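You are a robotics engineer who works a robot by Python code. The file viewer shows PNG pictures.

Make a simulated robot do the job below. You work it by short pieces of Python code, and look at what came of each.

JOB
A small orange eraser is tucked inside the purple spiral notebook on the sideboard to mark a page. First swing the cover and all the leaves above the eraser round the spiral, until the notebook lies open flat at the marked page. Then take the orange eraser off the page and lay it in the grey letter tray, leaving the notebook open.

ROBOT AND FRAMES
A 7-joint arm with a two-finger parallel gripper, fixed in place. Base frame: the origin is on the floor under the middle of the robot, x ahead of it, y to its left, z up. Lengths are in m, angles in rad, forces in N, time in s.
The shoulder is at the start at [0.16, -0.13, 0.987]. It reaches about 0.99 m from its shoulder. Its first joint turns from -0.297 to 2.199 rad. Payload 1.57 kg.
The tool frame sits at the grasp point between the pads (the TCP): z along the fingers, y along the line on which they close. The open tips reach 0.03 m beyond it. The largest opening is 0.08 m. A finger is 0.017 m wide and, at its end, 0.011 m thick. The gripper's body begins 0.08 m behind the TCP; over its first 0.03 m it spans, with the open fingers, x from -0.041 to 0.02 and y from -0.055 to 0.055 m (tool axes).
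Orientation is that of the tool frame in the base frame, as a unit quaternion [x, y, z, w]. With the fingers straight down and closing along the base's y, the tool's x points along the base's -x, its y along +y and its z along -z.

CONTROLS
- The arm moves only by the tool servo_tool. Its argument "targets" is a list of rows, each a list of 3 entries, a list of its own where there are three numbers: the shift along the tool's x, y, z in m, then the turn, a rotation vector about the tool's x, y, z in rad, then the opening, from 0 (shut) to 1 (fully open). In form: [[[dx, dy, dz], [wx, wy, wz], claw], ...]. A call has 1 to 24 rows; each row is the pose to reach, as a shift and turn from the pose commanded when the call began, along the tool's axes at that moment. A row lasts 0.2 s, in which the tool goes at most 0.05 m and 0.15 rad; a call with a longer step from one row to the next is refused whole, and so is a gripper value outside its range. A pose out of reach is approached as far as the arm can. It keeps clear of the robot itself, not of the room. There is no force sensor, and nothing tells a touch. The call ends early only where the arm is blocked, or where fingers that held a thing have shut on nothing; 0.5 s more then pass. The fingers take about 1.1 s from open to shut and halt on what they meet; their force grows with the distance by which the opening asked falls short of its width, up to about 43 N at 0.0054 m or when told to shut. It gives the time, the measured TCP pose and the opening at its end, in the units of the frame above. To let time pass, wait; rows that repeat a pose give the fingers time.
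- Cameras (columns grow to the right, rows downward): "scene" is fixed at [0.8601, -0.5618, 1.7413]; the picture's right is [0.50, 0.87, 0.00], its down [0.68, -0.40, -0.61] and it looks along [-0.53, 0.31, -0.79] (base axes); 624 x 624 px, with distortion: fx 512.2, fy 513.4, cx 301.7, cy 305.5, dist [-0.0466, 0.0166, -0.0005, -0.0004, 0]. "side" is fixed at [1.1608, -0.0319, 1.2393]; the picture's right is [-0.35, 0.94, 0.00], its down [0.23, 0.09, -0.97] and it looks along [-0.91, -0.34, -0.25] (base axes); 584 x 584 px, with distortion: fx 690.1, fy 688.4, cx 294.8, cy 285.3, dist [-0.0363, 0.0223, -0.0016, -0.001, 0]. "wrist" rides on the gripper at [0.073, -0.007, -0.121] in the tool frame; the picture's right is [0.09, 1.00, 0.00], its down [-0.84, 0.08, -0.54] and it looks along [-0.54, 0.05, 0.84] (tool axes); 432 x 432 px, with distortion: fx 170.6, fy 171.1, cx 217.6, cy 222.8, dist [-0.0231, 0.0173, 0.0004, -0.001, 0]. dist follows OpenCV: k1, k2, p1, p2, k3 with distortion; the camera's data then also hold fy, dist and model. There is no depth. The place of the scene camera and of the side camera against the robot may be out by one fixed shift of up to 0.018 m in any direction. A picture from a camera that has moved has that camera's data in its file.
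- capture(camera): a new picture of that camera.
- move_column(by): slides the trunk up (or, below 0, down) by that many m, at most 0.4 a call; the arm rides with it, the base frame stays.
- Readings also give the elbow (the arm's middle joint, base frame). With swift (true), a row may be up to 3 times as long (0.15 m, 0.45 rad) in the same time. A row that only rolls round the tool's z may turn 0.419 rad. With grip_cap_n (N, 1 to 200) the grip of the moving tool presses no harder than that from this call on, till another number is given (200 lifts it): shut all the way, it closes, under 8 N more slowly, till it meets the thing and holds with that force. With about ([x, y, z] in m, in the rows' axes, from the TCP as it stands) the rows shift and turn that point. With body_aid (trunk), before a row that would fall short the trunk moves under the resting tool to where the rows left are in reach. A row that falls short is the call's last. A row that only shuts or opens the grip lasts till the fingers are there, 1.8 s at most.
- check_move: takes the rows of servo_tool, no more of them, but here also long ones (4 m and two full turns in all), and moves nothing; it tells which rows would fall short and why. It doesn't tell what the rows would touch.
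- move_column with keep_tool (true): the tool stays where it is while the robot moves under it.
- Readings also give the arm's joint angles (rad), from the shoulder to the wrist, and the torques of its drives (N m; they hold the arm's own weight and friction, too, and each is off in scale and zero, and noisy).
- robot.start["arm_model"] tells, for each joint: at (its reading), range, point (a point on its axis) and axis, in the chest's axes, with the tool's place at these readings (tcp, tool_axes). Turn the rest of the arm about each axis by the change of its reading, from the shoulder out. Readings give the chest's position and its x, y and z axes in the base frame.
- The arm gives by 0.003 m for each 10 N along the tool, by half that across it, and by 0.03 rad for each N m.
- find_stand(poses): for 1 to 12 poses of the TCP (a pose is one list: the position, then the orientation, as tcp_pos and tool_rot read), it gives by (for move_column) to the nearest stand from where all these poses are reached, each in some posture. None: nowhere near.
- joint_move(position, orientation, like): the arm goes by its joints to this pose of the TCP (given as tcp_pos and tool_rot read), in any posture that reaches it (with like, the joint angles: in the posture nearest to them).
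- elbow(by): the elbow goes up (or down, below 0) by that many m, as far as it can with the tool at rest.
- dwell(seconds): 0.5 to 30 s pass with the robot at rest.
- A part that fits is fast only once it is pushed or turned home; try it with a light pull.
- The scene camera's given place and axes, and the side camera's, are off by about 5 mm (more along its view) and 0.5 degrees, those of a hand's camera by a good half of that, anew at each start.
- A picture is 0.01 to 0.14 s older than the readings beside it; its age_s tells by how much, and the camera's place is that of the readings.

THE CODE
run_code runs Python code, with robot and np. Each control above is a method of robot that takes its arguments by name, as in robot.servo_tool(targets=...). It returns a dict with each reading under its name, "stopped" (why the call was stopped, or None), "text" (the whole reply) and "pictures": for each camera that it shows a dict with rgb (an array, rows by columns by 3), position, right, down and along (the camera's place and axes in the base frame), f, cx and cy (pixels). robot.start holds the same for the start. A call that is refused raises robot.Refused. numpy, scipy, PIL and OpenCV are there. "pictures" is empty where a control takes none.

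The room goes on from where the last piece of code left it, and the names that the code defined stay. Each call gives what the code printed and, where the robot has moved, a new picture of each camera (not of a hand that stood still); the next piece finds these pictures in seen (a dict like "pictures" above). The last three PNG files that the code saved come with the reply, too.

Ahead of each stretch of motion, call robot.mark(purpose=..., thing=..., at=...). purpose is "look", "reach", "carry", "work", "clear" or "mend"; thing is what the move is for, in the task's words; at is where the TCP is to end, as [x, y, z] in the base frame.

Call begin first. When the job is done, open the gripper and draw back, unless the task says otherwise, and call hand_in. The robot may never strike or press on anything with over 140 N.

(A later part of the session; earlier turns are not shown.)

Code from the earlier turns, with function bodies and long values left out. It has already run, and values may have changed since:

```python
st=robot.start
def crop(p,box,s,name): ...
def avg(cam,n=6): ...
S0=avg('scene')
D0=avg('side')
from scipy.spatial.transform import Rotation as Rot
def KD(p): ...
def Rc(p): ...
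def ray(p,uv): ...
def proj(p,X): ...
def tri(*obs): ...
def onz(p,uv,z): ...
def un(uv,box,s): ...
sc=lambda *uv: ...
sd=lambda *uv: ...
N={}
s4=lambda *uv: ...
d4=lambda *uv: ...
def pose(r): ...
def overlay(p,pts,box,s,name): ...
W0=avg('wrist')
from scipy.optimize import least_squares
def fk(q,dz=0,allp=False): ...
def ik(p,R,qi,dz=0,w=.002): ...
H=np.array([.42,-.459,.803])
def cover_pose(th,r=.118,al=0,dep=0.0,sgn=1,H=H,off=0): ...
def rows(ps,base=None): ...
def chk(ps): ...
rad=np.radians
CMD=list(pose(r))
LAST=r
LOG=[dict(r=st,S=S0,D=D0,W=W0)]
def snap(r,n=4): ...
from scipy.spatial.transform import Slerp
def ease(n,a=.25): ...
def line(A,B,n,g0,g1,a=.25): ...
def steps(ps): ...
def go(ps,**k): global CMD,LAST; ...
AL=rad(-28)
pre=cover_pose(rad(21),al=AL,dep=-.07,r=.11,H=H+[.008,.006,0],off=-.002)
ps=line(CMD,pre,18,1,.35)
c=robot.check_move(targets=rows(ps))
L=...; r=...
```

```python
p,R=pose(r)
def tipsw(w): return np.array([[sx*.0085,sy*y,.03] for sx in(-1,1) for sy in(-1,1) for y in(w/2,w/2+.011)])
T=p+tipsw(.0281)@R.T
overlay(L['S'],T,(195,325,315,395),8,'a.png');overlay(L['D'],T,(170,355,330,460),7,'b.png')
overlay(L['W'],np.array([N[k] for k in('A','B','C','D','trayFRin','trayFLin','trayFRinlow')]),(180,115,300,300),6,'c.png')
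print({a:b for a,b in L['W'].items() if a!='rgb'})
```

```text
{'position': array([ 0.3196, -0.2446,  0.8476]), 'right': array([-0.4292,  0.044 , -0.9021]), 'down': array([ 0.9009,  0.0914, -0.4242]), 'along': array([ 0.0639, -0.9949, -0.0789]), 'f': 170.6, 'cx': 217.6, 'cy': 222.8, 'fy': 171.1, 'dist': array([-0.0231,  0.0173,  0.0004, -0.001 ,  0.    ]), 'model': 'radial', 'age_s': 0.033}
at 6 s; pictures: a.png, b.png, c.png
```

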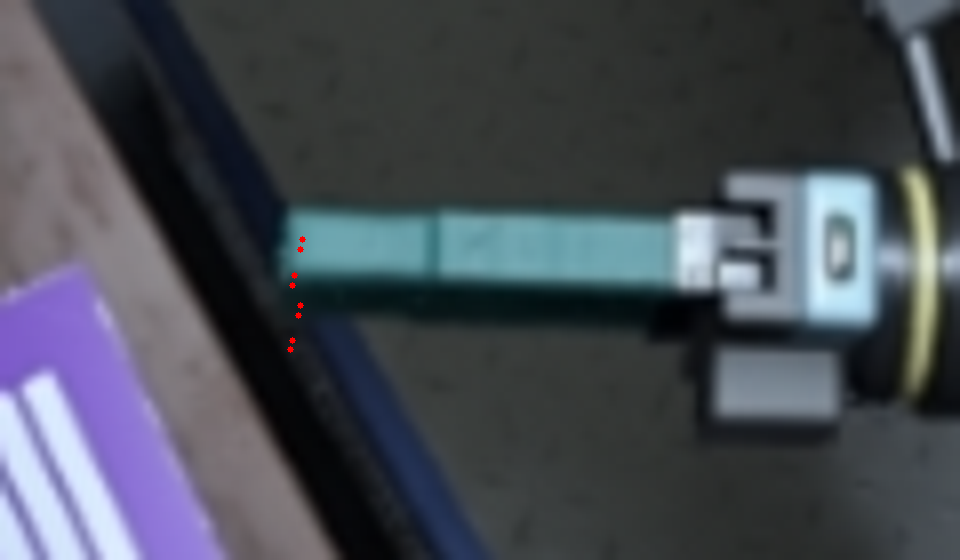

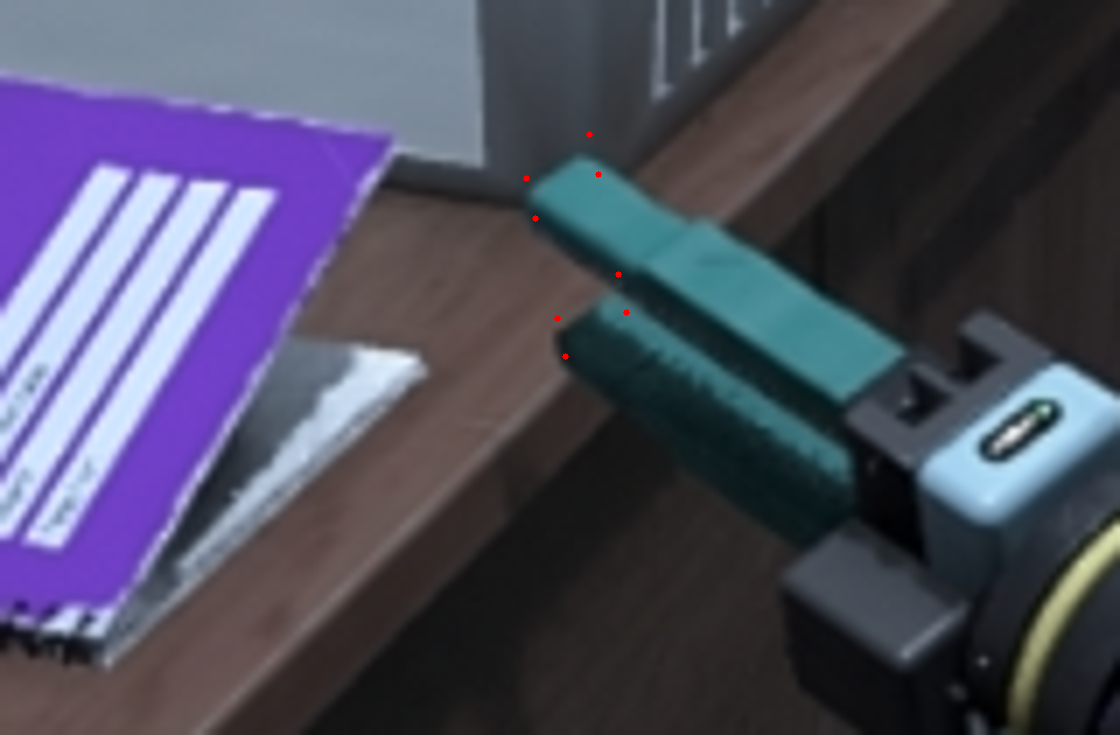

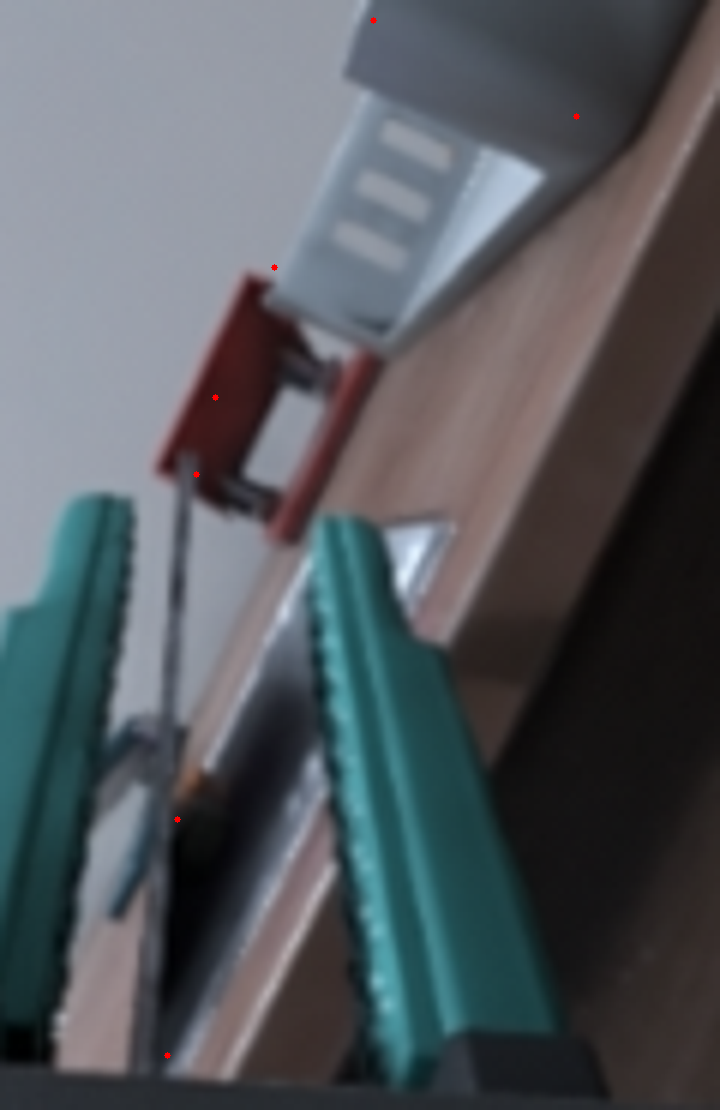

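```python
sN=lambda *uv:un(uv,(195,325),8); dN=lambda *uv:un(uv,(170,355),7); wN=lambda *uv:un(uv,(90,70),4); w6=lambda *uv:un(uv,(180,115),6)
s0=lambda *uv:un(uv,(490,270),7); d0=lambda *uv:un(uv,(420,230),4); w0=lambda *uv:un(uv,(60,160),3)
OBS=[]
for n,a,b in [('A',(105,375),(354,110)),('B',(692,106),(932,198)),('C',(876,487),(728,543)),('D',(281,790),(98,430)),('sun',(226,460),(348,208)),('l1',(548,243),(720,217)),('l2',(667,187),(848,236)),('l3',(801,467),(694,492)),('l4',(681,529),(558,466))]:
    OBS+=[(n,0,'S',sc(*a)),(n,0,'D',sd(*b))]
for n,a,b in [('tabcorner',(467,20),(1070,131)),('trayBL',(143,375),(445,109)),('trayFRin',(707,632),(553,360)),('trayFRinlow',(722,682),(556,474)),('trayFLin',(344,792),(141,299)),('stamp',(77,643),(148,182))]:
    OBS+=[(n,0,'S',s4(*a)),(n,0,'D',d4(*b))]
OBS+=[('B',2,'W',w6(181,453)),('trayFRin',2,'W',w6(345,74)),('trayFRinlow',2,'W',w6(545,175)),('trayFLin',2,'W',w6(264,300))]
TP={'tip':[0,.010,.03],'stepP':[.008,.015,0],'stepM':[-.008,.015,0],'bar':[-.002,-.055,-.1]}
TOBS=[('tip',-1,2,'S',sN(285,244)),('tip',-1,2,'D',dN(555,173)),('tip',-1,0,'S',s0(141,891)),
('stepP',-1,2,'S',sN(440,211)),('stepM',-1,2,'S',sN(437,279)),('stepP',-1,2,'D',dN(705,220)),('stepM',-1,2,'D',dN(645,266)),
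('stepP',-1,2,'W',wN(365,587)),('stepP',1,2,'W',wN(660,615)),('stepP',-1,0,'W',w0(262,160)),('stepP',1,0,'W',w0(682,198)),
('stepM',-1,0,'D',d0(78,634)),('stepP',-1,0,'S',s0(160,793)),
('bar',0,0,'S',s0(408,553)),('bar',0,2,'S',sN(838,254)),('bar',0,2,'D',dN(1012,435))]
def fix(p,k,c,r=None):
    p=dict(p)
    if k=='W':
        R=pose(r)[1];dp=R@c[15:18];w=R@c[18:21]
    else:
        o=3 if k=='S' else 9;dp=c[:3]+c[o:o+3];w=c[o+3:o+6]
    Q=Rot.from_rotvec(w).as_matrix();p['position']=p['position']+dp
    for a in('right','down','along'):p[a]=Q@p[a]
    return p
def BA():
    names=sorted({o[0] for o in OBS});tn=list(TP)
    sig=np.r_[[.009]*3,[.004]*3,[.006]*3,[.004]*3,[.006]*3,[.002]*3,[.004]*3]
    def unpack(x): return x[:21],dict(zip(names,x[21:21+3*len(names)].reshape(-1,3))),dict(zip(tn,x[21+3*len(names):].reshape(-1,3)))
    def f(x):
        c,X,T=unpack(x);res=[]
        for n,i,k,uv in OBS: res+=list((proj(fix(LOG[i][k],k,c,LOG[i]['r']),X[n])[0]-uv)/.6)
        for n,s,i,k,uv in TOBS:
            r=LOG[i]['r'];p,R=pose(r);t=T[n].copy()
            if s:t[1]=s*(t[1]+r['gripper_width']/2)
            res+=list((proj(fix(LOG[i][k],k,c,r),p+R@t)[0]-uv)/.8)
        res+=list(c/sig)+list((T['tip']-TP['tip'])/.001)+[(T['stepP'][0]+T['stepM'][0])/.0005,(T['stepP'][0]-.008)/.001]+list((T['stepP'][1:]-T['stepM'][1:])/.0003)
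        res+=[(X['A'][2]-X['B'][2])/.001,(X['C'][2]-X['D'][2])/.001,(X['trayBL'][2]-X['trayFRin'][2])/.002]
        return np.array(res)
    x0=np.r_[np.zeros(21),np.ravel([N[n] for n in names]),np.ravel([TP[n] for n in tn])]
    s=least_squares(f,x0,x_scale=.01);sd_=np.sqrt(np.diag(np.linalg.inv(s.jac.T@s.jac)))
    print('rms',np.sqrt(np.mean(s.fun**2)),np.abs(s.fun).max());return unpack(s.x),unpack(sd_)
(CAL,X,TT),(_,XS,_)=BA();print(CAL.reshape(-1,3));print(TT)
for n in X:print(n,X[n],XS[n])
Sf=fix(S0,'S',CAL);Df=fix(D0,'D',CAL);Wf=fix(L['W'],'W',CAL,L['r'])
print('low corner',tri((Df,dN(428,372)),(Wf,w6(456,524))))
for z in(.80,.805,.81):print(z,onz(Df,dN(108,665),z),onz(Df,dN(428,372),z),onz(Df,dN(400,530),z),onz(Sf,sN(150,220),z),onz(Wf,w6(620,310),z))
```

```text
rms 0.7402096163517634 4.091796726543748
[[ 0.0063  0.0016  0.0099]
 [ 0.0022 -0.      0.0008]
 [ 0.0001 -0.008   0.0063]
 [-0.0009  0.0003  0.0012]
 [ 0.0058 -0.0037 -0.0003]
 [ 0.0031  0.0003  0.001 ]
 [ 0.0014  0.0049 -0.0042]]
{'tip': array([0.    , 0.0098, 0.0298]), 'stepP': array([ 0.0082,  0.0142, -0.0091]), 'stepM': array([-0.0083,  0.0141, -0.0091]), 'bar': array([-0.002 , -0.0414, -0.1094])}
A [ 0.297  -0.6624  0.8586] [0.0018 0.0017 0.0011]
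B [ 0.2968 -0.4581  0.8584] [0.0009 0.0013 0.0007]
C [ 0.4291 -0.4567  0.8085] [0.0016 0.0013 0.0014]
D [ 0.431  -0.6618  0.8079] [0.0017 0.0018 0.0015]
l1 [ 0.3173 -0.5193  0.8512] [0.0019 0.0015 0.0015]
l2 [ 0.3172 -0.4764  0.8515] [0.0019 0.0014 0.0015]
l3 [ 0.4135 -0.4757  0.8134] [0.0017 0.0014 0.0015]
l4 [ 0.414  -0.5186  0.8137] [0.0017 0.0015 0.0016]
stamp [ 0.0429 -0.7773  0.8628] [0.003  0.0023 0.0022]
sun [ 0.3361 -0.6388  0.8437] [0.0019 0.0017 0.0017]
tabcorner [-0.4463 -0.4313  0.7984] [0.0071 0.0025 0.0038]
trayBL [-0.1359 -0.7044  0.8627] [0.0035 0.0024 0.0018]
trayFLin [ 0.2048 -0.6766  0.8647] [0.0017 0.0018 0.0013]
trayFRin [ 0.2022 -0.4822  0.8623] [0.0013 0.0014 0.0009]
trayFRinlow [ 0.2005 -0.4828  0.8115] [0.0014 0.0015 0.0009]
low corner (array([ 0.285 , -0.4578,  0.7993]), [0.0006, 0.0006])
0.8 [ 0.43   -0.4569  0.8   ] [ 0.2876 -0.4566  0.8   ] [ 0.3584 -0.4293  0.8   ] [ 0.2555 -0.429   0.8   ] [ 0.2466 -0.4168  0.8   ]
0.805 [ 0.4381 -0.4522  0.805 ] [ 0.2974 -0.4518  0.805 ] [ 0.3674 -0.4249  0.805 ] [ 0.2587 -0.4297  0.805 ] [ 0.2538 -0.399   0.805 ]
0.81 [ 0.4463 -0.4474  0.81  ] [ 0.3071 -0.4471  0.81  ] [ 0.3763 -0.4205  0.81  ] [ 0.262  -0.4304  0.81  ] [ 0.261  -0.3812  0.81  ]
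at 6 s; pictures: none, as the robot has not moved
```

```python
def ony(p,uv,y):
    o,d=ray(p,uv); return o+d*(y-o[1])/d[1]
H=np.array([.428,-.457,.8065]);TH0=rad(21)
n0=np.array([np.sin(TH0),0,np.cos(TH0)])
for uv in((186,462),(176,600),(168,700),(155,920),(146,1050)):
    Q=ony(Wf,w6(*uv),-.4575);print(Q,(Q-H)@n0)
print([(X[k]-H)@n0 for k in'ABCD'])
G=cover_pose(TH0,r=.116,al=AL,dep=-.002,H=H,off=.001)
ps=line(CMD,G,6,.35,.28);print(steps(ps))
chk([ps[-1]]+[(*cover_pose(rad(t),r=.116,al=AL,dep=-.002,H=H),0) for t in np.linspace(30,170,15)]+[(*cover_pose(rad(170),r=.15,al=AL,dep=-.03,H=H),0.2)])
```

```text
[ 0.298  -0.4575  0.8563] -7.194597555542076e-05
[ 0.3245 -0.4575  0.846 ] -0.00021306192452614204
[ 0.3441 -0.4575  0.8385] -0.00015854004532678823
[ 0.3881 -0.4575  0.8207] -0.0010119203947905814
[ 0.415  -0.4575  0.8101] -0.0012494651389835562
[np.float64(0.0017455912679306808), np.float64(0.001396265779650952), np.float64(0.0022559931867076315), np.float64(0.0023392710960730184)]
(np.float64(0.016141208122265483), 8.616921211093571e-17)
every row is in reach
at 6 s; pictures: scene, wrist, side
```

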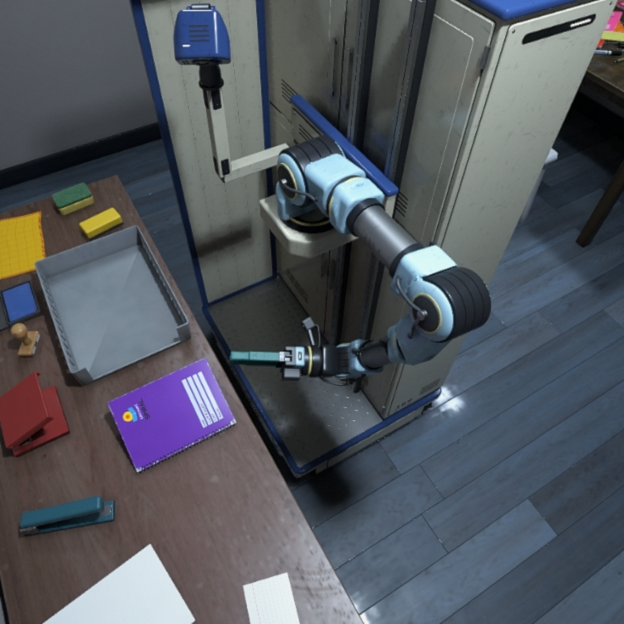

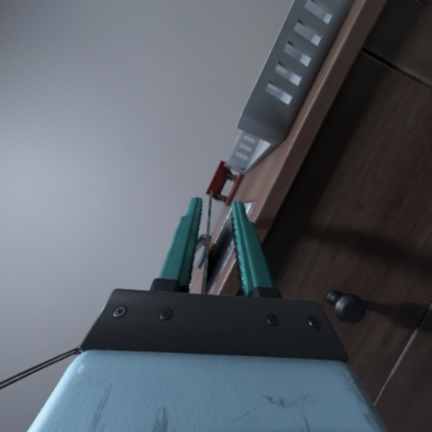

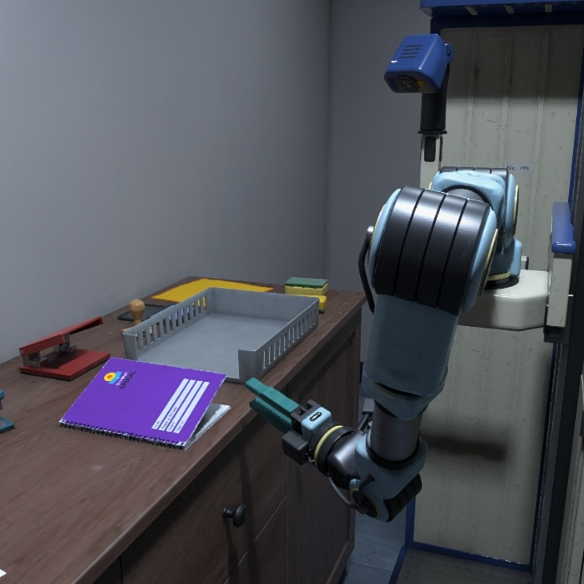

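```python
robot.mark(purpose='reach',thing='cover and leaves above the eraser',at=G[0].tolist())
r=go(ps);L=snap(r);crop(L['W'],(120,90,320,310),4,'a.png');crop(L['D'],(130,350,310,470),6,'b.png');crop(L['S'],(150,330,290,450),6,'c.png')
```

```text
time_s: 7.6
tcp_pos: [0.319, -0.4584, 0.8492]
tool_rot: [-0.043, -0.644, 0.706, 0.291]
gripper_width: 0.0223
joint angles: [0.061, 1.429, -0.328, 2.213, -1.325, 1.286, 1.616]
joint torques: [-0.63, -16.57, -5.86, 5.09, 0.61, 0.7, -0.02]
elbow: [0.5656, -0.169, 1.1288]
joints allow a turn about the tool's z of: [1.396, -4.538]
trunk travel left (down, up): [-0.682, 0.108]
chest position: [0.1611, -0.0005, 1.1074]
chest axes: [[1.0, 0.0001, -0.0006], [-0.0001, 1.0, 0.0], [0.0006, 0.0, 1.0]]
err [-0.0011 -0.0034  0.0002] [ 0.0004 -0.0029  0.0035]
at 8 s; pictures: scene, wrist, side, a.png, b.png, c.png
```

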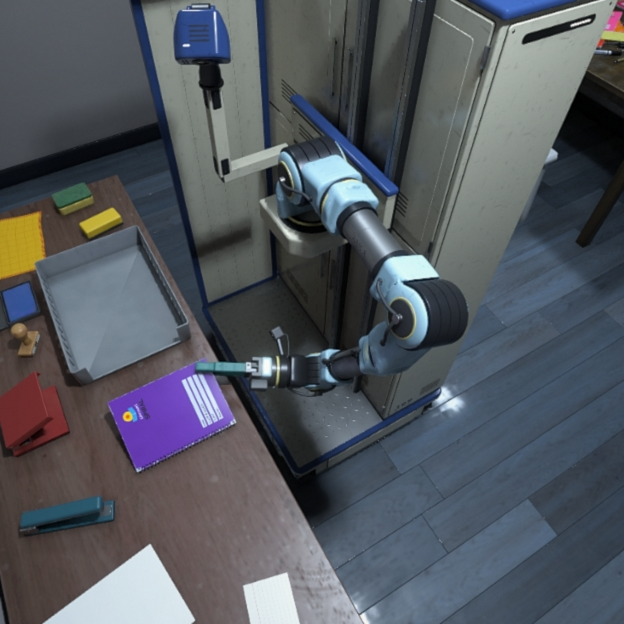

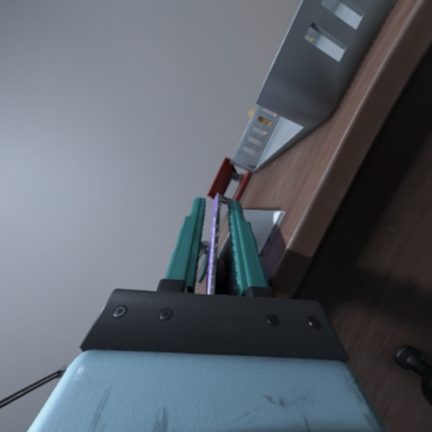

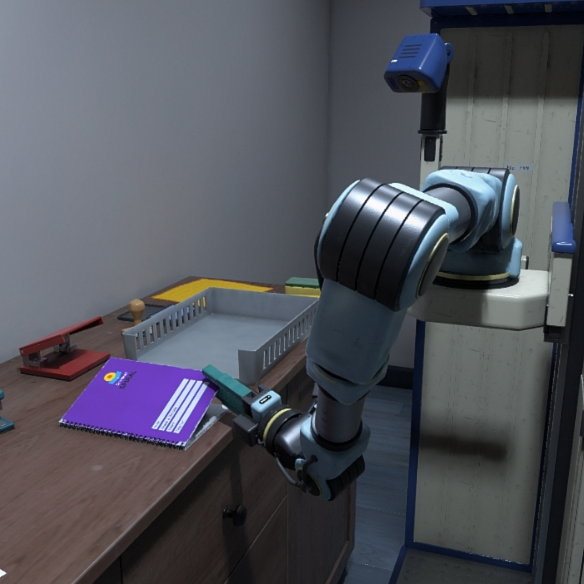

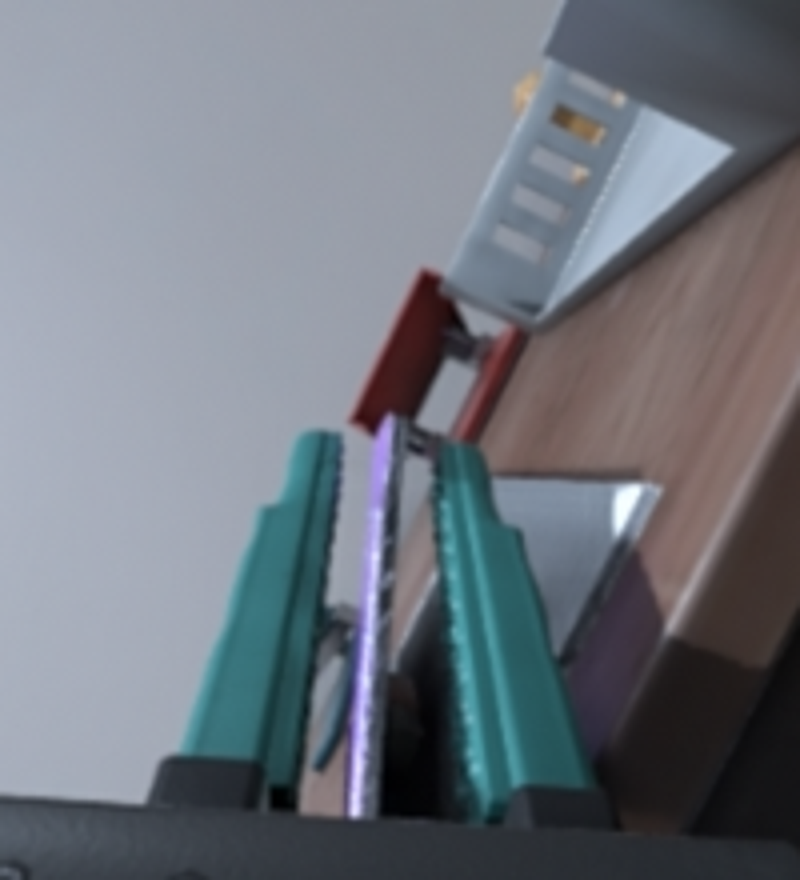

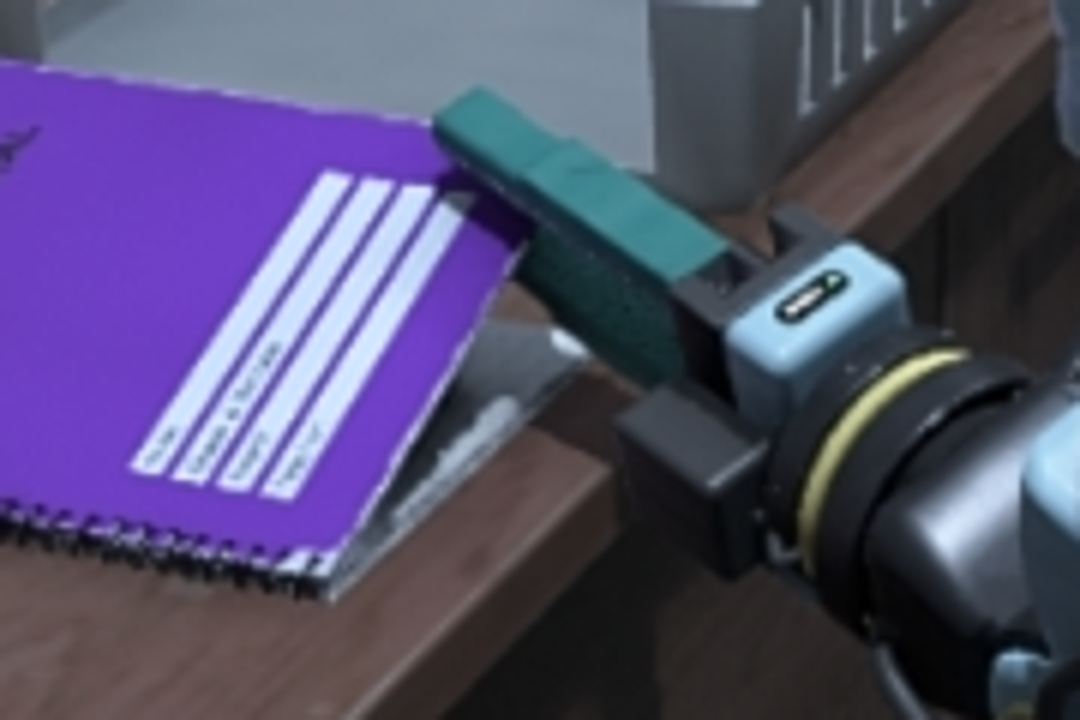

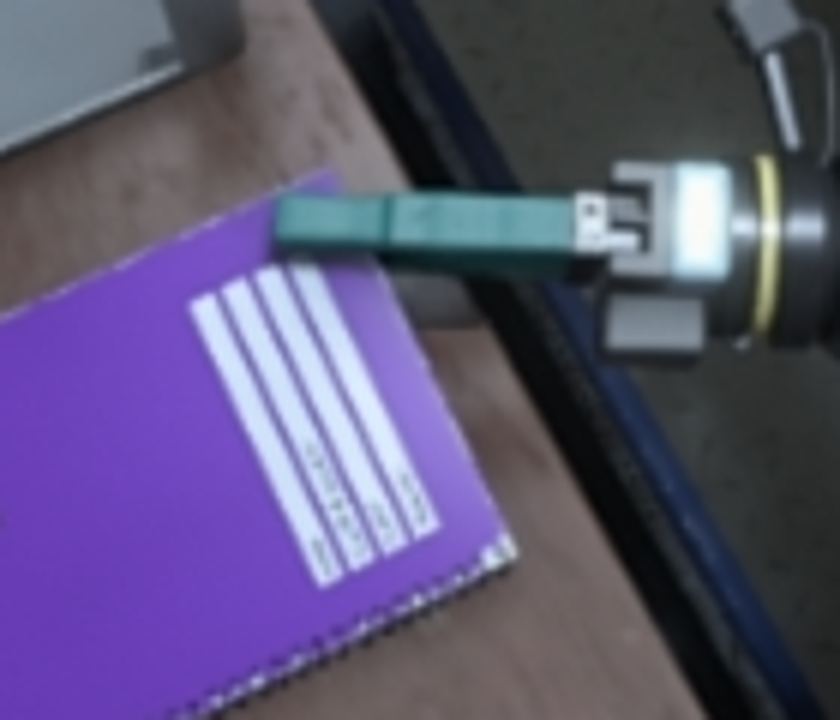

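```python
arc=lambda t,**k:cover_pose(rad(t),**{**dict(r=.116,al=AL,dep=-.002,H=H,off=.001),**k})
robot.mark(purpose='work',thing='cover and leaves above the eraser',at=arc(169)[0].tolist())
r=go([(*G,0)],grip_cap_n=12)
if r['gripper_width']<.008 and not r['stopped']:
    ps=[(*arc(21+(110-21)*s),0) for s in ease(16,.2)];print(steps(ps))
    r=go(ps)
L=snap(r);crop(L['D'],(30,290,290,490),4,'b.png');crop(L['S'],(70,330,290,520),5,'c.png')
```

```text
time_s: 10.4
tcp_pos: [0.3177, -0.4568, 0.85]
tool_rot: [-0.041, -0.644, 0.706, 0.293]
gripper_width: 0.0032
joint angles: [0.058, 1.431, -0.328, 2.217, -1.326, 1.286, 1.616]
joint torques: [-0.53, -16.98, -6.18, 4.87, 0.81, 0.98, -0.04]
elbow: [0.5639, -0.1669, 1.1256]
joints allow a turn about the tool's z of: [1.396, -4.538]
trunk travel left (down, up): [-0.682, 0.108]
chest position: [0.1611, -0.0005, 1.1074]
chest axes: [[1.0, 0.0, -0.0006], [0.0, 1.0, 0.0], [0.0006, 0.0, 1.0]]
err [-0.0024 -0.0018  0.001 ] [0.0018 0.0024 0.0033]
(np.float64(0.014069057474493532), 0.12135492455273085)
time_s: 14.0
tcp_pos: [0.467, -0.4551, 0.9148]
tool_rot: [0.465, -0.252, 0.533, 0.66]
gripper_width: 0.0032
joint angles: [-0.112, 1.47, -0.464, 2.201, -1.667, 1.623, 0.175]
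joint torques: [-1.01, -16.59, -7.62, 4.15, 0.91, 0.72, -0.03]
elbow: [0.5644, -0.101, 1.1129]
joints allow a turn about the tool's z of: [2.793, -3.142]
trunk travel left (down, up): [-0.682, 0.108]
chest position: [0.1607, 0.0004, 1.1069]
chest axes: [[1.0, 0.0, -0.0006], [0.0, 1.0, -0.0001], [0.0006, 0.0001, 1.0]]
err [-0.0016 -0.0001 -0.0004] [0.0004 0.0036 0.0011]
at 14 s; pictures: scene, wrist, side, b.png, c.png
```

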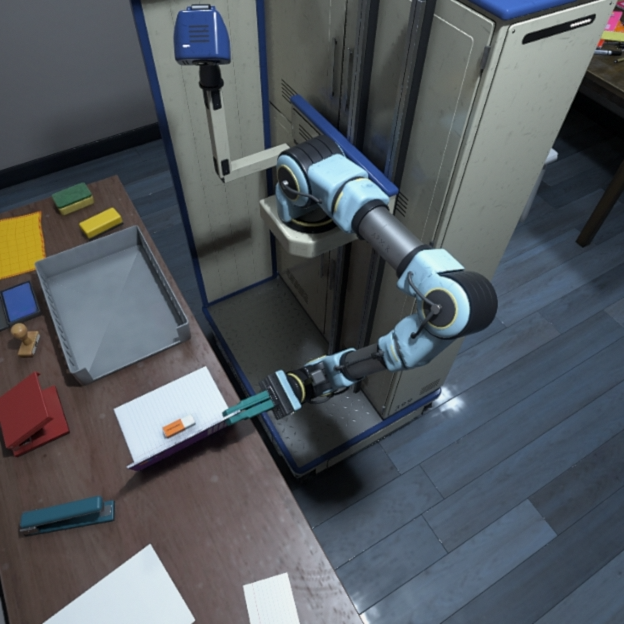

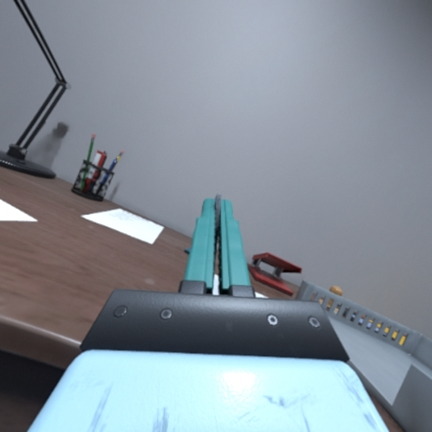

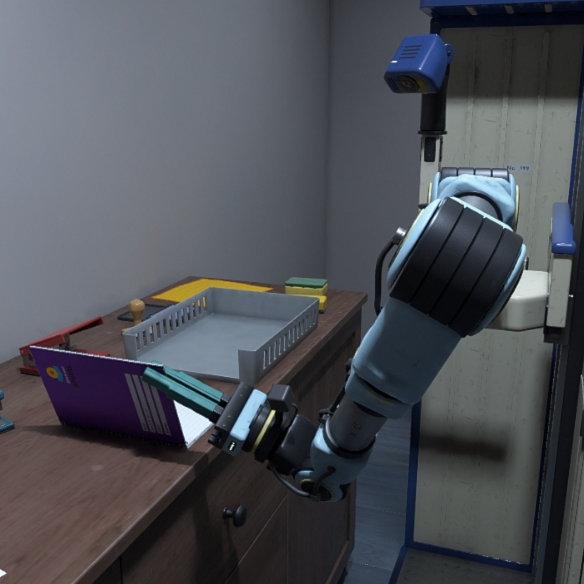

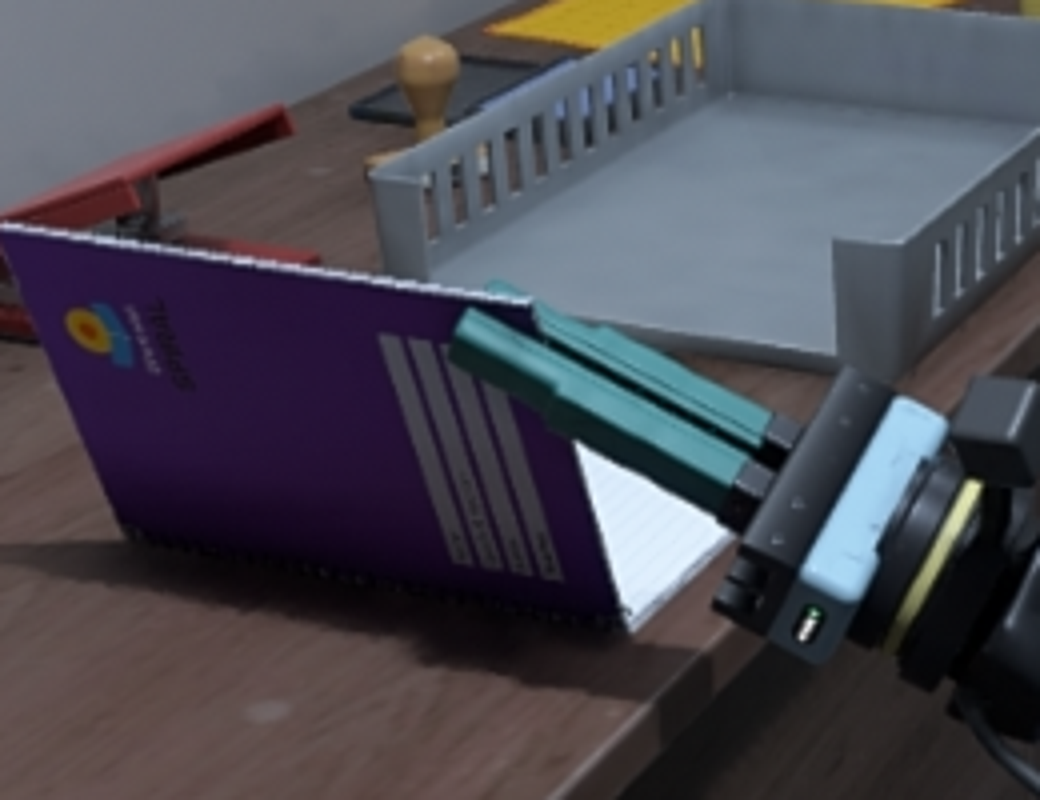

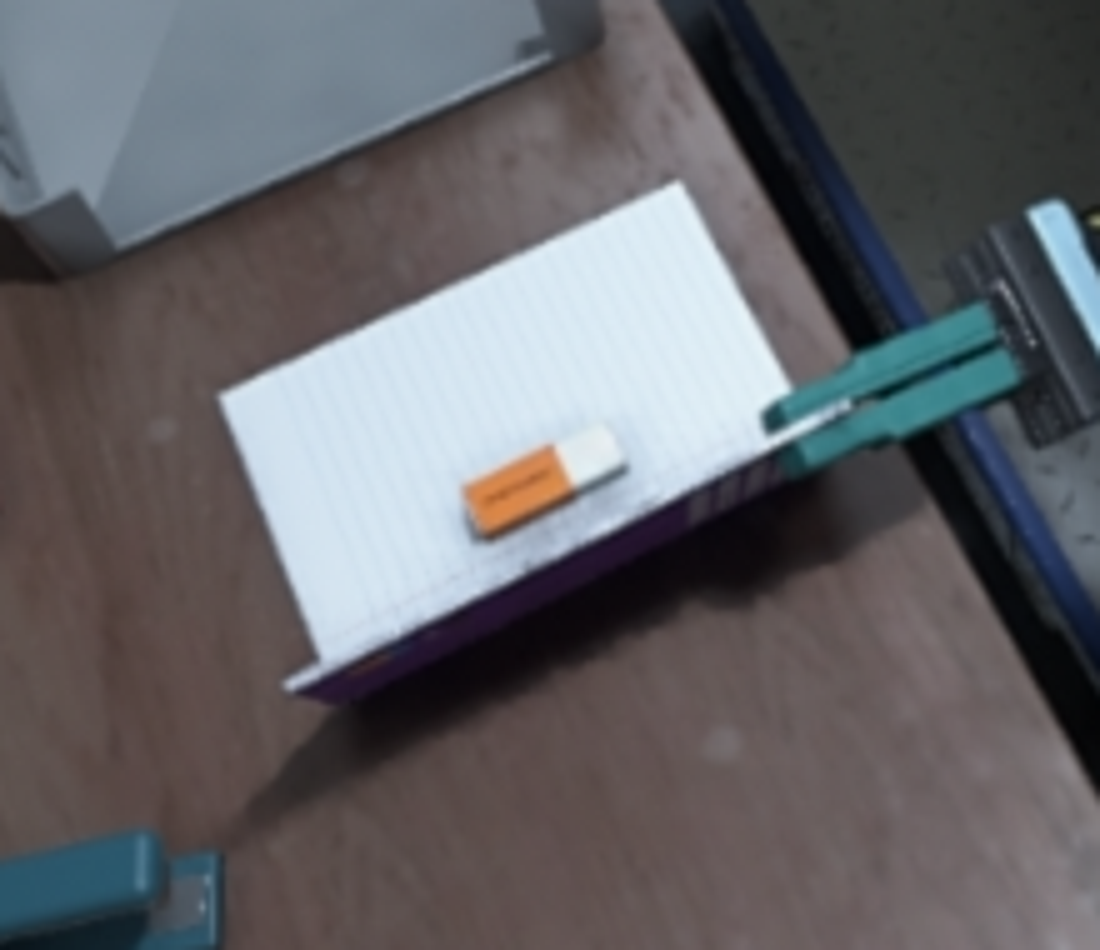

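```python
s5=lambda *uv:un(uv,(70,330),5)
print('stapler',onz(Sf,s5(222,855),.805),'paper',onz(Sf,(150,544),.8),'page',onz(Sf,s5(680,181),.804),onz(Sf,s5(219,397),.804))
ps=[(*arc(110+(169-110)*s),0) for s in ease(12,.25)];print(steps(ps))
c=robot.check_move(targets=rows(ps+[(arc(169)[0]+[.036,.028,-.002],arc(169)[1],.15)]));print(c['text'])
if 'every row' in c['text'] and onz(Sf,s5(222,855),.805)[1]<-.68:
    robot.mark(purpose='work',thing='cover and leaves above the eraser',at=arc(169)[0].tolist())
    r=go(ps)
    L=snap(r);crop(L['D'],(0,360,290,560),4,'b.png');crop(L['S'],(90,350,320,560),5,'c.png');crop(L['W'],(110,110,320,310),4,'a.png')
```

```text
stapler [ 0.4617 -0.7164  0.805 ] paper [ 0.5625 -0.6852  0.8   ] page [ 0.2817 -0.458   0.804 ] [ 0.2832 -0.6616  0.804 ]
(np.float64(0.013265513933296669), 0.11441602874185106)
every row is in reach
time_s: 16.8
tcp_pos: [0.5398, -0.4553, 0.8274]
tool_rot: [0.668, 0.108, 0.237, 0.697]
gripper_width: 0.0032
joint angles: [-0.072, 1.471, -0.424, 2.169, -2.124, 1.524, -0.78]
joint torques: [-0.58, -17.82, -7.16, 4.44, 0.99, 0.71, -0.14]
elbow: [0.5666, -0.1168, 1.1157]
joints allow a turn about the tool's z of: [4.189, -2.269]
trunk travel left (down, up): [-0.682, 0.108]
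chest position: [0.1619, -0.0007, 1.1093]
chest axes: [[1.0, 0.0, -0.0006], [0.0, 1.0, 0.0], [0.0006, 0.0, 1.0]]
err [-0.0023 -0.0003 -0.0003] [0.0037 0.0048 0.0068]
at 17 s; pictures: scene, wrist, side, b.png, c.png, a.png
```

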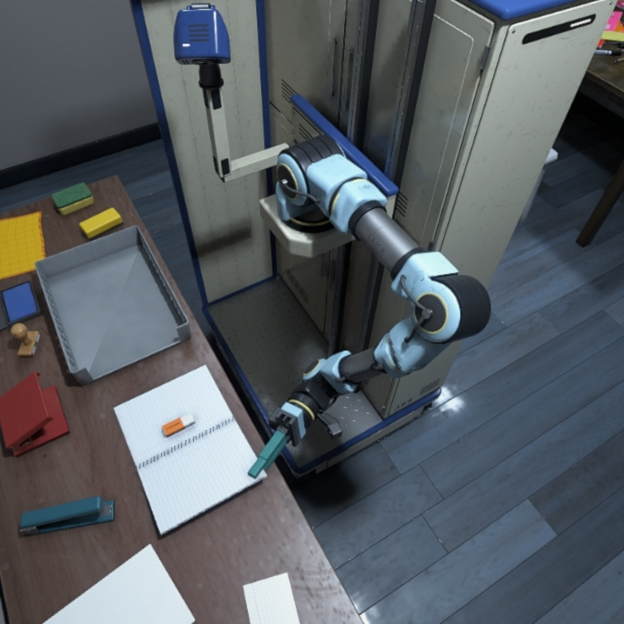

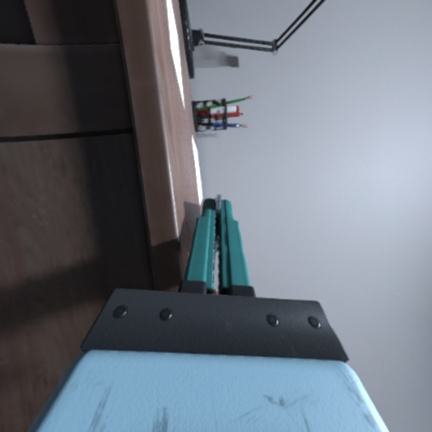

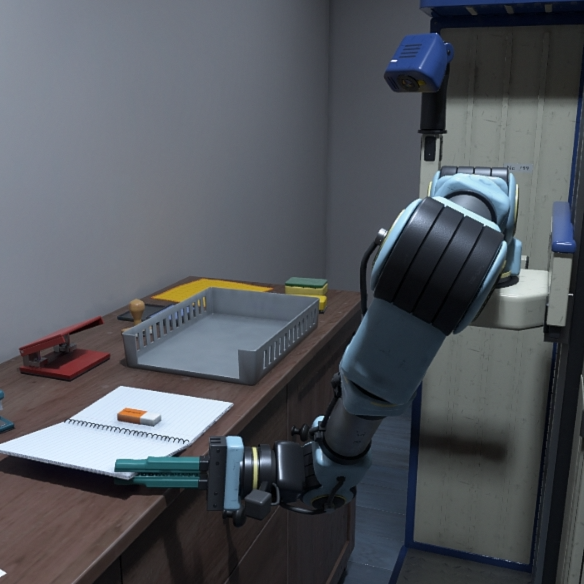

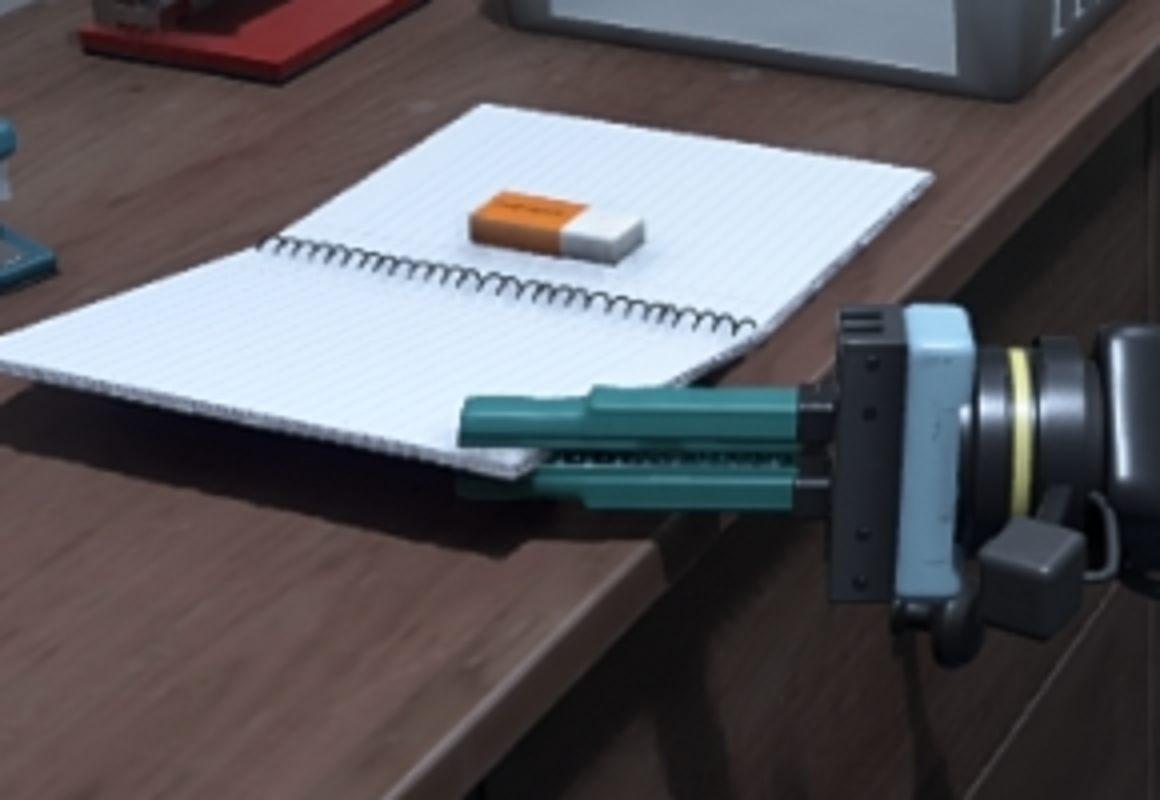

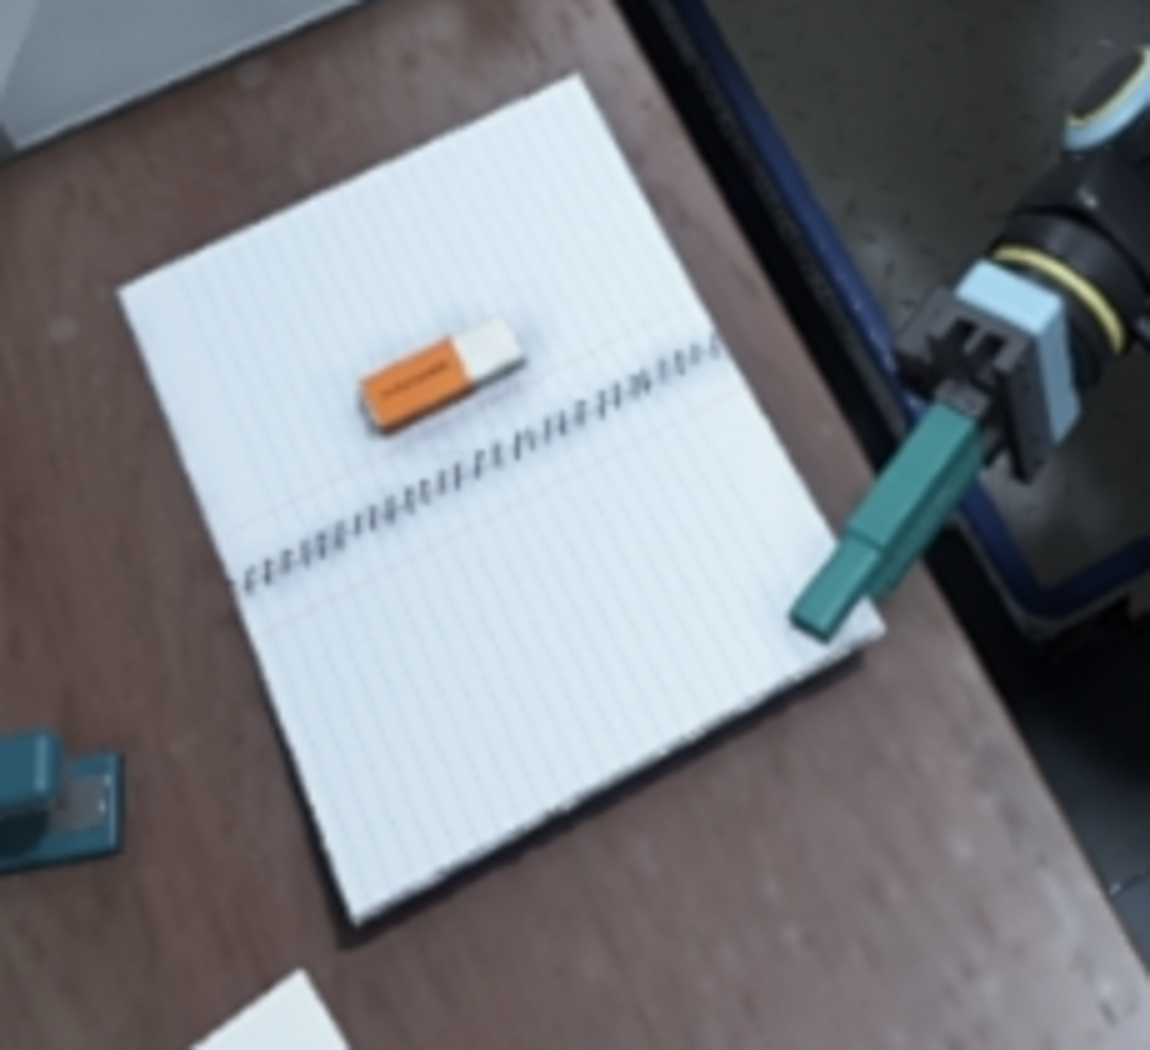

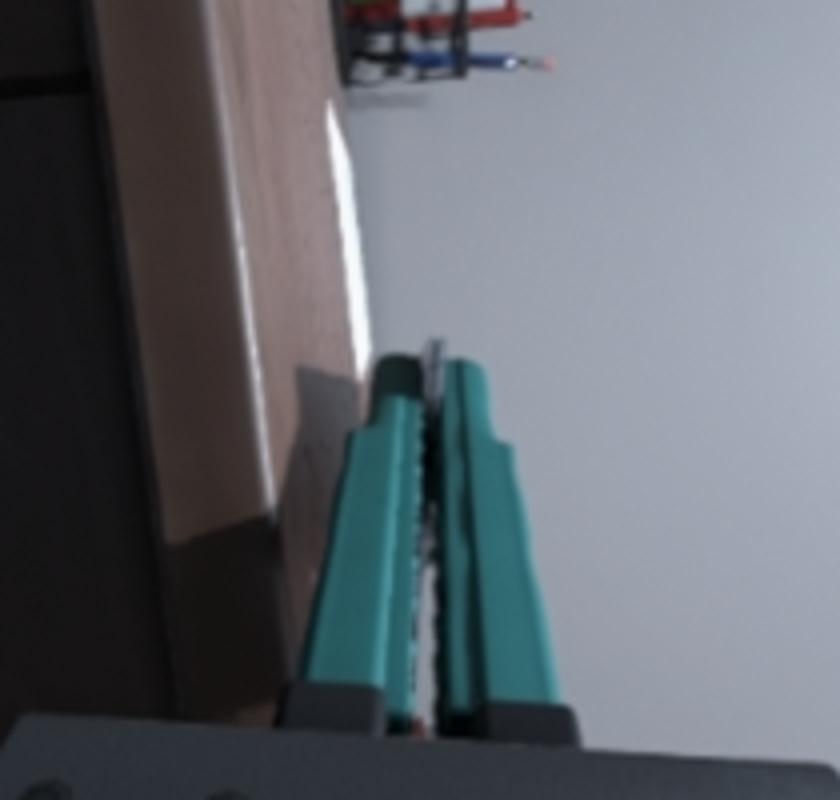

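```python
sE=lambda *uv:un(uv,(90,350),5); dE=lambda *uv:un(uv,(0,360),4); wE=lambda *uv:un(uv,(110,110),4)
i=len(LOG)-1
for n,a,b in[('e1',(363,379),(502,191)),('e2',(504,317),(644,216)),('e3',(523,355),(613,240)),('e4',(384,422),(470,215)),('e5',(450,336),(590,205)),('e6',(469,382),(560,230)),('e7',(473,392),(560,257)),('pg1',(578,73),(934,173)),('pg2',(117,291),(482,103)),('cv',(885,629),(516,466))]:
    N[n]=tri((Sf,sE(*a)),(Df,dE(*b)))[0];OBS+=[(n,i,'S',sE(*a)),(n,i,'D',dE(*b))]
OBS+=[('cv',i,'W',wE(444,340))]
w3=lambda *uv:un(uv,(120,90),4)
OBS+=[('trayFRin',3,'W',w3(544,55)),('trayFRinlow',3,'W',w3(735,149)),('trayFLin',3,'W',w3(440,283)),('B',3,'W',w3(393,415))]
TOBS+=[('stepP',1,i,'S',sE(877,546)),('stepM',1,i,'S',sE(843,528)),('stepP',1,i,'D',dE(591,412)),('stepM',1,i,'D',dE(595,386)),('stepP',-1,i,'D',dE(585,508)),('tip',1,i,'D',dE(462,410)),('tip',1,i,'S',sE(806,623)),('bar',0,4,'D',un((808,628),(30,290),4)),('bar',0,3,'D',un((806,300),(130,350),6))]
(CAL,X,TT),(_,XS,_)=BA();print(CAL.reshape(-1,3))
for n in X:
    if n[0] in'epct':print(n,X[n],XS[n],N[n])
Sf=fix(S0,'S',CAL);Df=fix(D0,'D',CAL)
E=np.mean([X[k] for k in('e1','e2','e3','e4')],0);dv=X['e2']+X['e3']-X['e1']-X['e4'];print(E,dv/2)
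def down(yaw,tilt=0):
    x=np.array([np.cos(yaw),np.sin(yaw),0]);z=np.array([0,0,-1.]);return np.array([x,np.cross(z,x),z]).T@Rot.from_rotvec([0,tilt,0]).as_matrix()
out=(CMD[0]+[.04,.028,0],CMD[1])
for yaw in(90,-90):
    Rg=down(rad(yaw));print(yaw,Rot.from_matrix(CMD[1].T@Rg).magnitude())
    mid=(out[0]+[0,-.01,.06],out[1])
    ps=[(*out,.15),(*mid,.2)]+line(mid,(E+[0,0,.09],Rg),18,.2,.6)
    chk(ps)
    q=np.array(LAST['joint angles'])
    for p,R,g in ps[::2]+ps[-1:]:
        q,e=ik(p,R,q,.12,w=.01);print(q.round(2),round(e,4))
```

```text
rms 0.7267976691711999 4.728010625999204
[[ 0.0057  0.0025  0.0087]
 [ 0.003   0.0007  0.0016]
 [-0.0016 -0.007   0.007 ]
 [-0.0019 -0.0002  0.0002]
 [ 0.0022 -0.0028 -0.    ]
 [ 0.0046  0.0006  0.0011]
 [ 0.0046  0.0024 -0.0034]]
cv [ 0.5628 -0.4562  0.8331] [0.0006 0.001  0.0005] [ 0.5647 -0.4556  0.833 ]
e1 [ 0.3723 -0.5879  0.8171] [0.0016 0.0014 0.0015] [ 0.3722 -0.5876  0.8157]
e2 [ 0.3731 -0.5284  0.8168] [0.0016 0.0013 0.0014] [ 0.3734 -0.5282  0.8155]
e3 [ 0.3926 -0.5288  0.8163] [0.0016 0.0013 0.0014] [ 0.3927 -0.5284  0.815 ]
e4 [ 0.3933 -0.5873  0.8168] [0.0016 0.0014 0.0014] [ 0.3932 -0.587   0.8154]
e5 [ 0.3716 -0.5511  0.8171] [0.0016 0.0013 0.0014] [ 0.3716 -0.5507  0.8158]
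e6 [ 0.3922 -0.5512  0.816 ] [0.0016 0.0013 0.0014] [ 0.3924 -0.551   0.8147]
e7 [ 0.392  -0.5518  0.8054] [0.0016 0.0013 0.0014] [ 0.3921 -0.5514  0.804 ]
pg1 [ 0.2774 -0.4577  0.8048] [0.002  0.0013 0.0015] [ 0.2775 -0.4571  0.8037]
pg2 [ 0.2787 -0.6617  0.8037] [0.0019 0.0016 0.0017] [ 0.2786 -0.6615  0.8019]
tabcorner [-0.4459 -0.4324  0.7998] [0.0066 0.0023 0.0032] [-0.4504 -0.4304  0.8009]
trayBL [-0.1356 -0.7048  0.8644] [0.0033 0.0022 0.0016] [-0.1411 -0.7028  0.8645]
trayFLin [ 0.205  -0.6767  0.8666] [0.0013 0.0015 0.001 ] [ 0.1965 -0.6767  0.8639]
trayFRin [ 0.2026 -0.4829  0.8637] [0.0011 0.0013 0.0006] [ 0.1931 -0.4832  0.8599]
trayFRinlow [ 0.2003 -0.4836  0.8124] [0.0012 0.0014 0.0007] [ 0.1902 -0.484   0.8089]
[ 0.3828 -0.5581  0.8168] [ 0.      0.059  -0.0004]
90 1.9882765874592379
would fall short: row 8, 9, 10, 11, 12, 13, 14, 15, 16, 17, 18, 19, 20 (row 8: joint 5 at its end (1 is at the shoulder); short by 0.006 m and 0.052 rad; another posture of the arm reaches the last pose; with body_aid the robot looks for a place from which the rows are in reach)
[-0.12  1.43 -0.38  2.1  -2.06  1.48 -0.91] 0.0001
[-0.13  1.28 -0.45  2.22 -2.15  1.45 -0.91] 0.0001
[-0.11  1.25 -0.49  2.31 -2.32  1.42 -0.9 ] 0.0001
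[-0.05  1.18 -0.61  2.44 -2.7   1.39 -0.9 ] 0.0003
[ 1.08  0.86  0.45  2.49 -2.86  1.31 -2.05] 0.0332
[ 1.72  0.97  0.91  2.47 -2.86  0.88 -2.72] 0.002
[ 1.67  0.73  0.75  2.36 -2.72  0.39 -2.86] 0.0006
[ 1.32  0.57  0.29  2.21 -2.79 -0.07 -2.82] 0.0009
[ 1.04  0.58 -0.06  2.07 -2.86 -0.4  -2.84] 0.0006
[ 0.9   0.62 -0.24  1.99 -2.86 -0.55 -2.9 ] 0.0002
[ 0.89  0.62 -0.26  1.98 -2.86 -0.57 -2.91] 0.0
-90 2.324194167136892
every row is in reach
[-0.12  1.43 -0.38  2.1  -2.06  1.48 -0.91] 0.0001
[-0.13  1.28 -0.44  2.21 -2.13  1.44 -0.91] 0.0001
[-0.09  1.2  -0.4   2.23 -2.1   1.36 -0.89] 0.0
[-0.    1.06 -0.35  2.26 -2.05  1.18 -0.85] 0.0001
[ 0.11  0.9  -0.31  2.28 -1.99  0.94 -0.85] 0.0001
[ 0.25  0.76 -0.3   2.27 -1.88  0.67 -0.92] 0.0002
[ 0.43  0.65 -0.27  2.22 -1.59  0.42 -1.18] 0.0008
[ 0.89  0.58  0.06  2.15 -1.07  0.42 -1.71] 0.0014
[ 1.3   0.62  0.37  2.05 -0.69  0.53 -2.07] 0.0007
[ 1.45  0.66  0.48  1.99 -0.54  0.61 -2.19] 0.0002
[ 1.47  0.67  0.49  1.98 -0.52  0.62 -2.21] 0.0
at 17 s; pictures: scene, wrist, side
```

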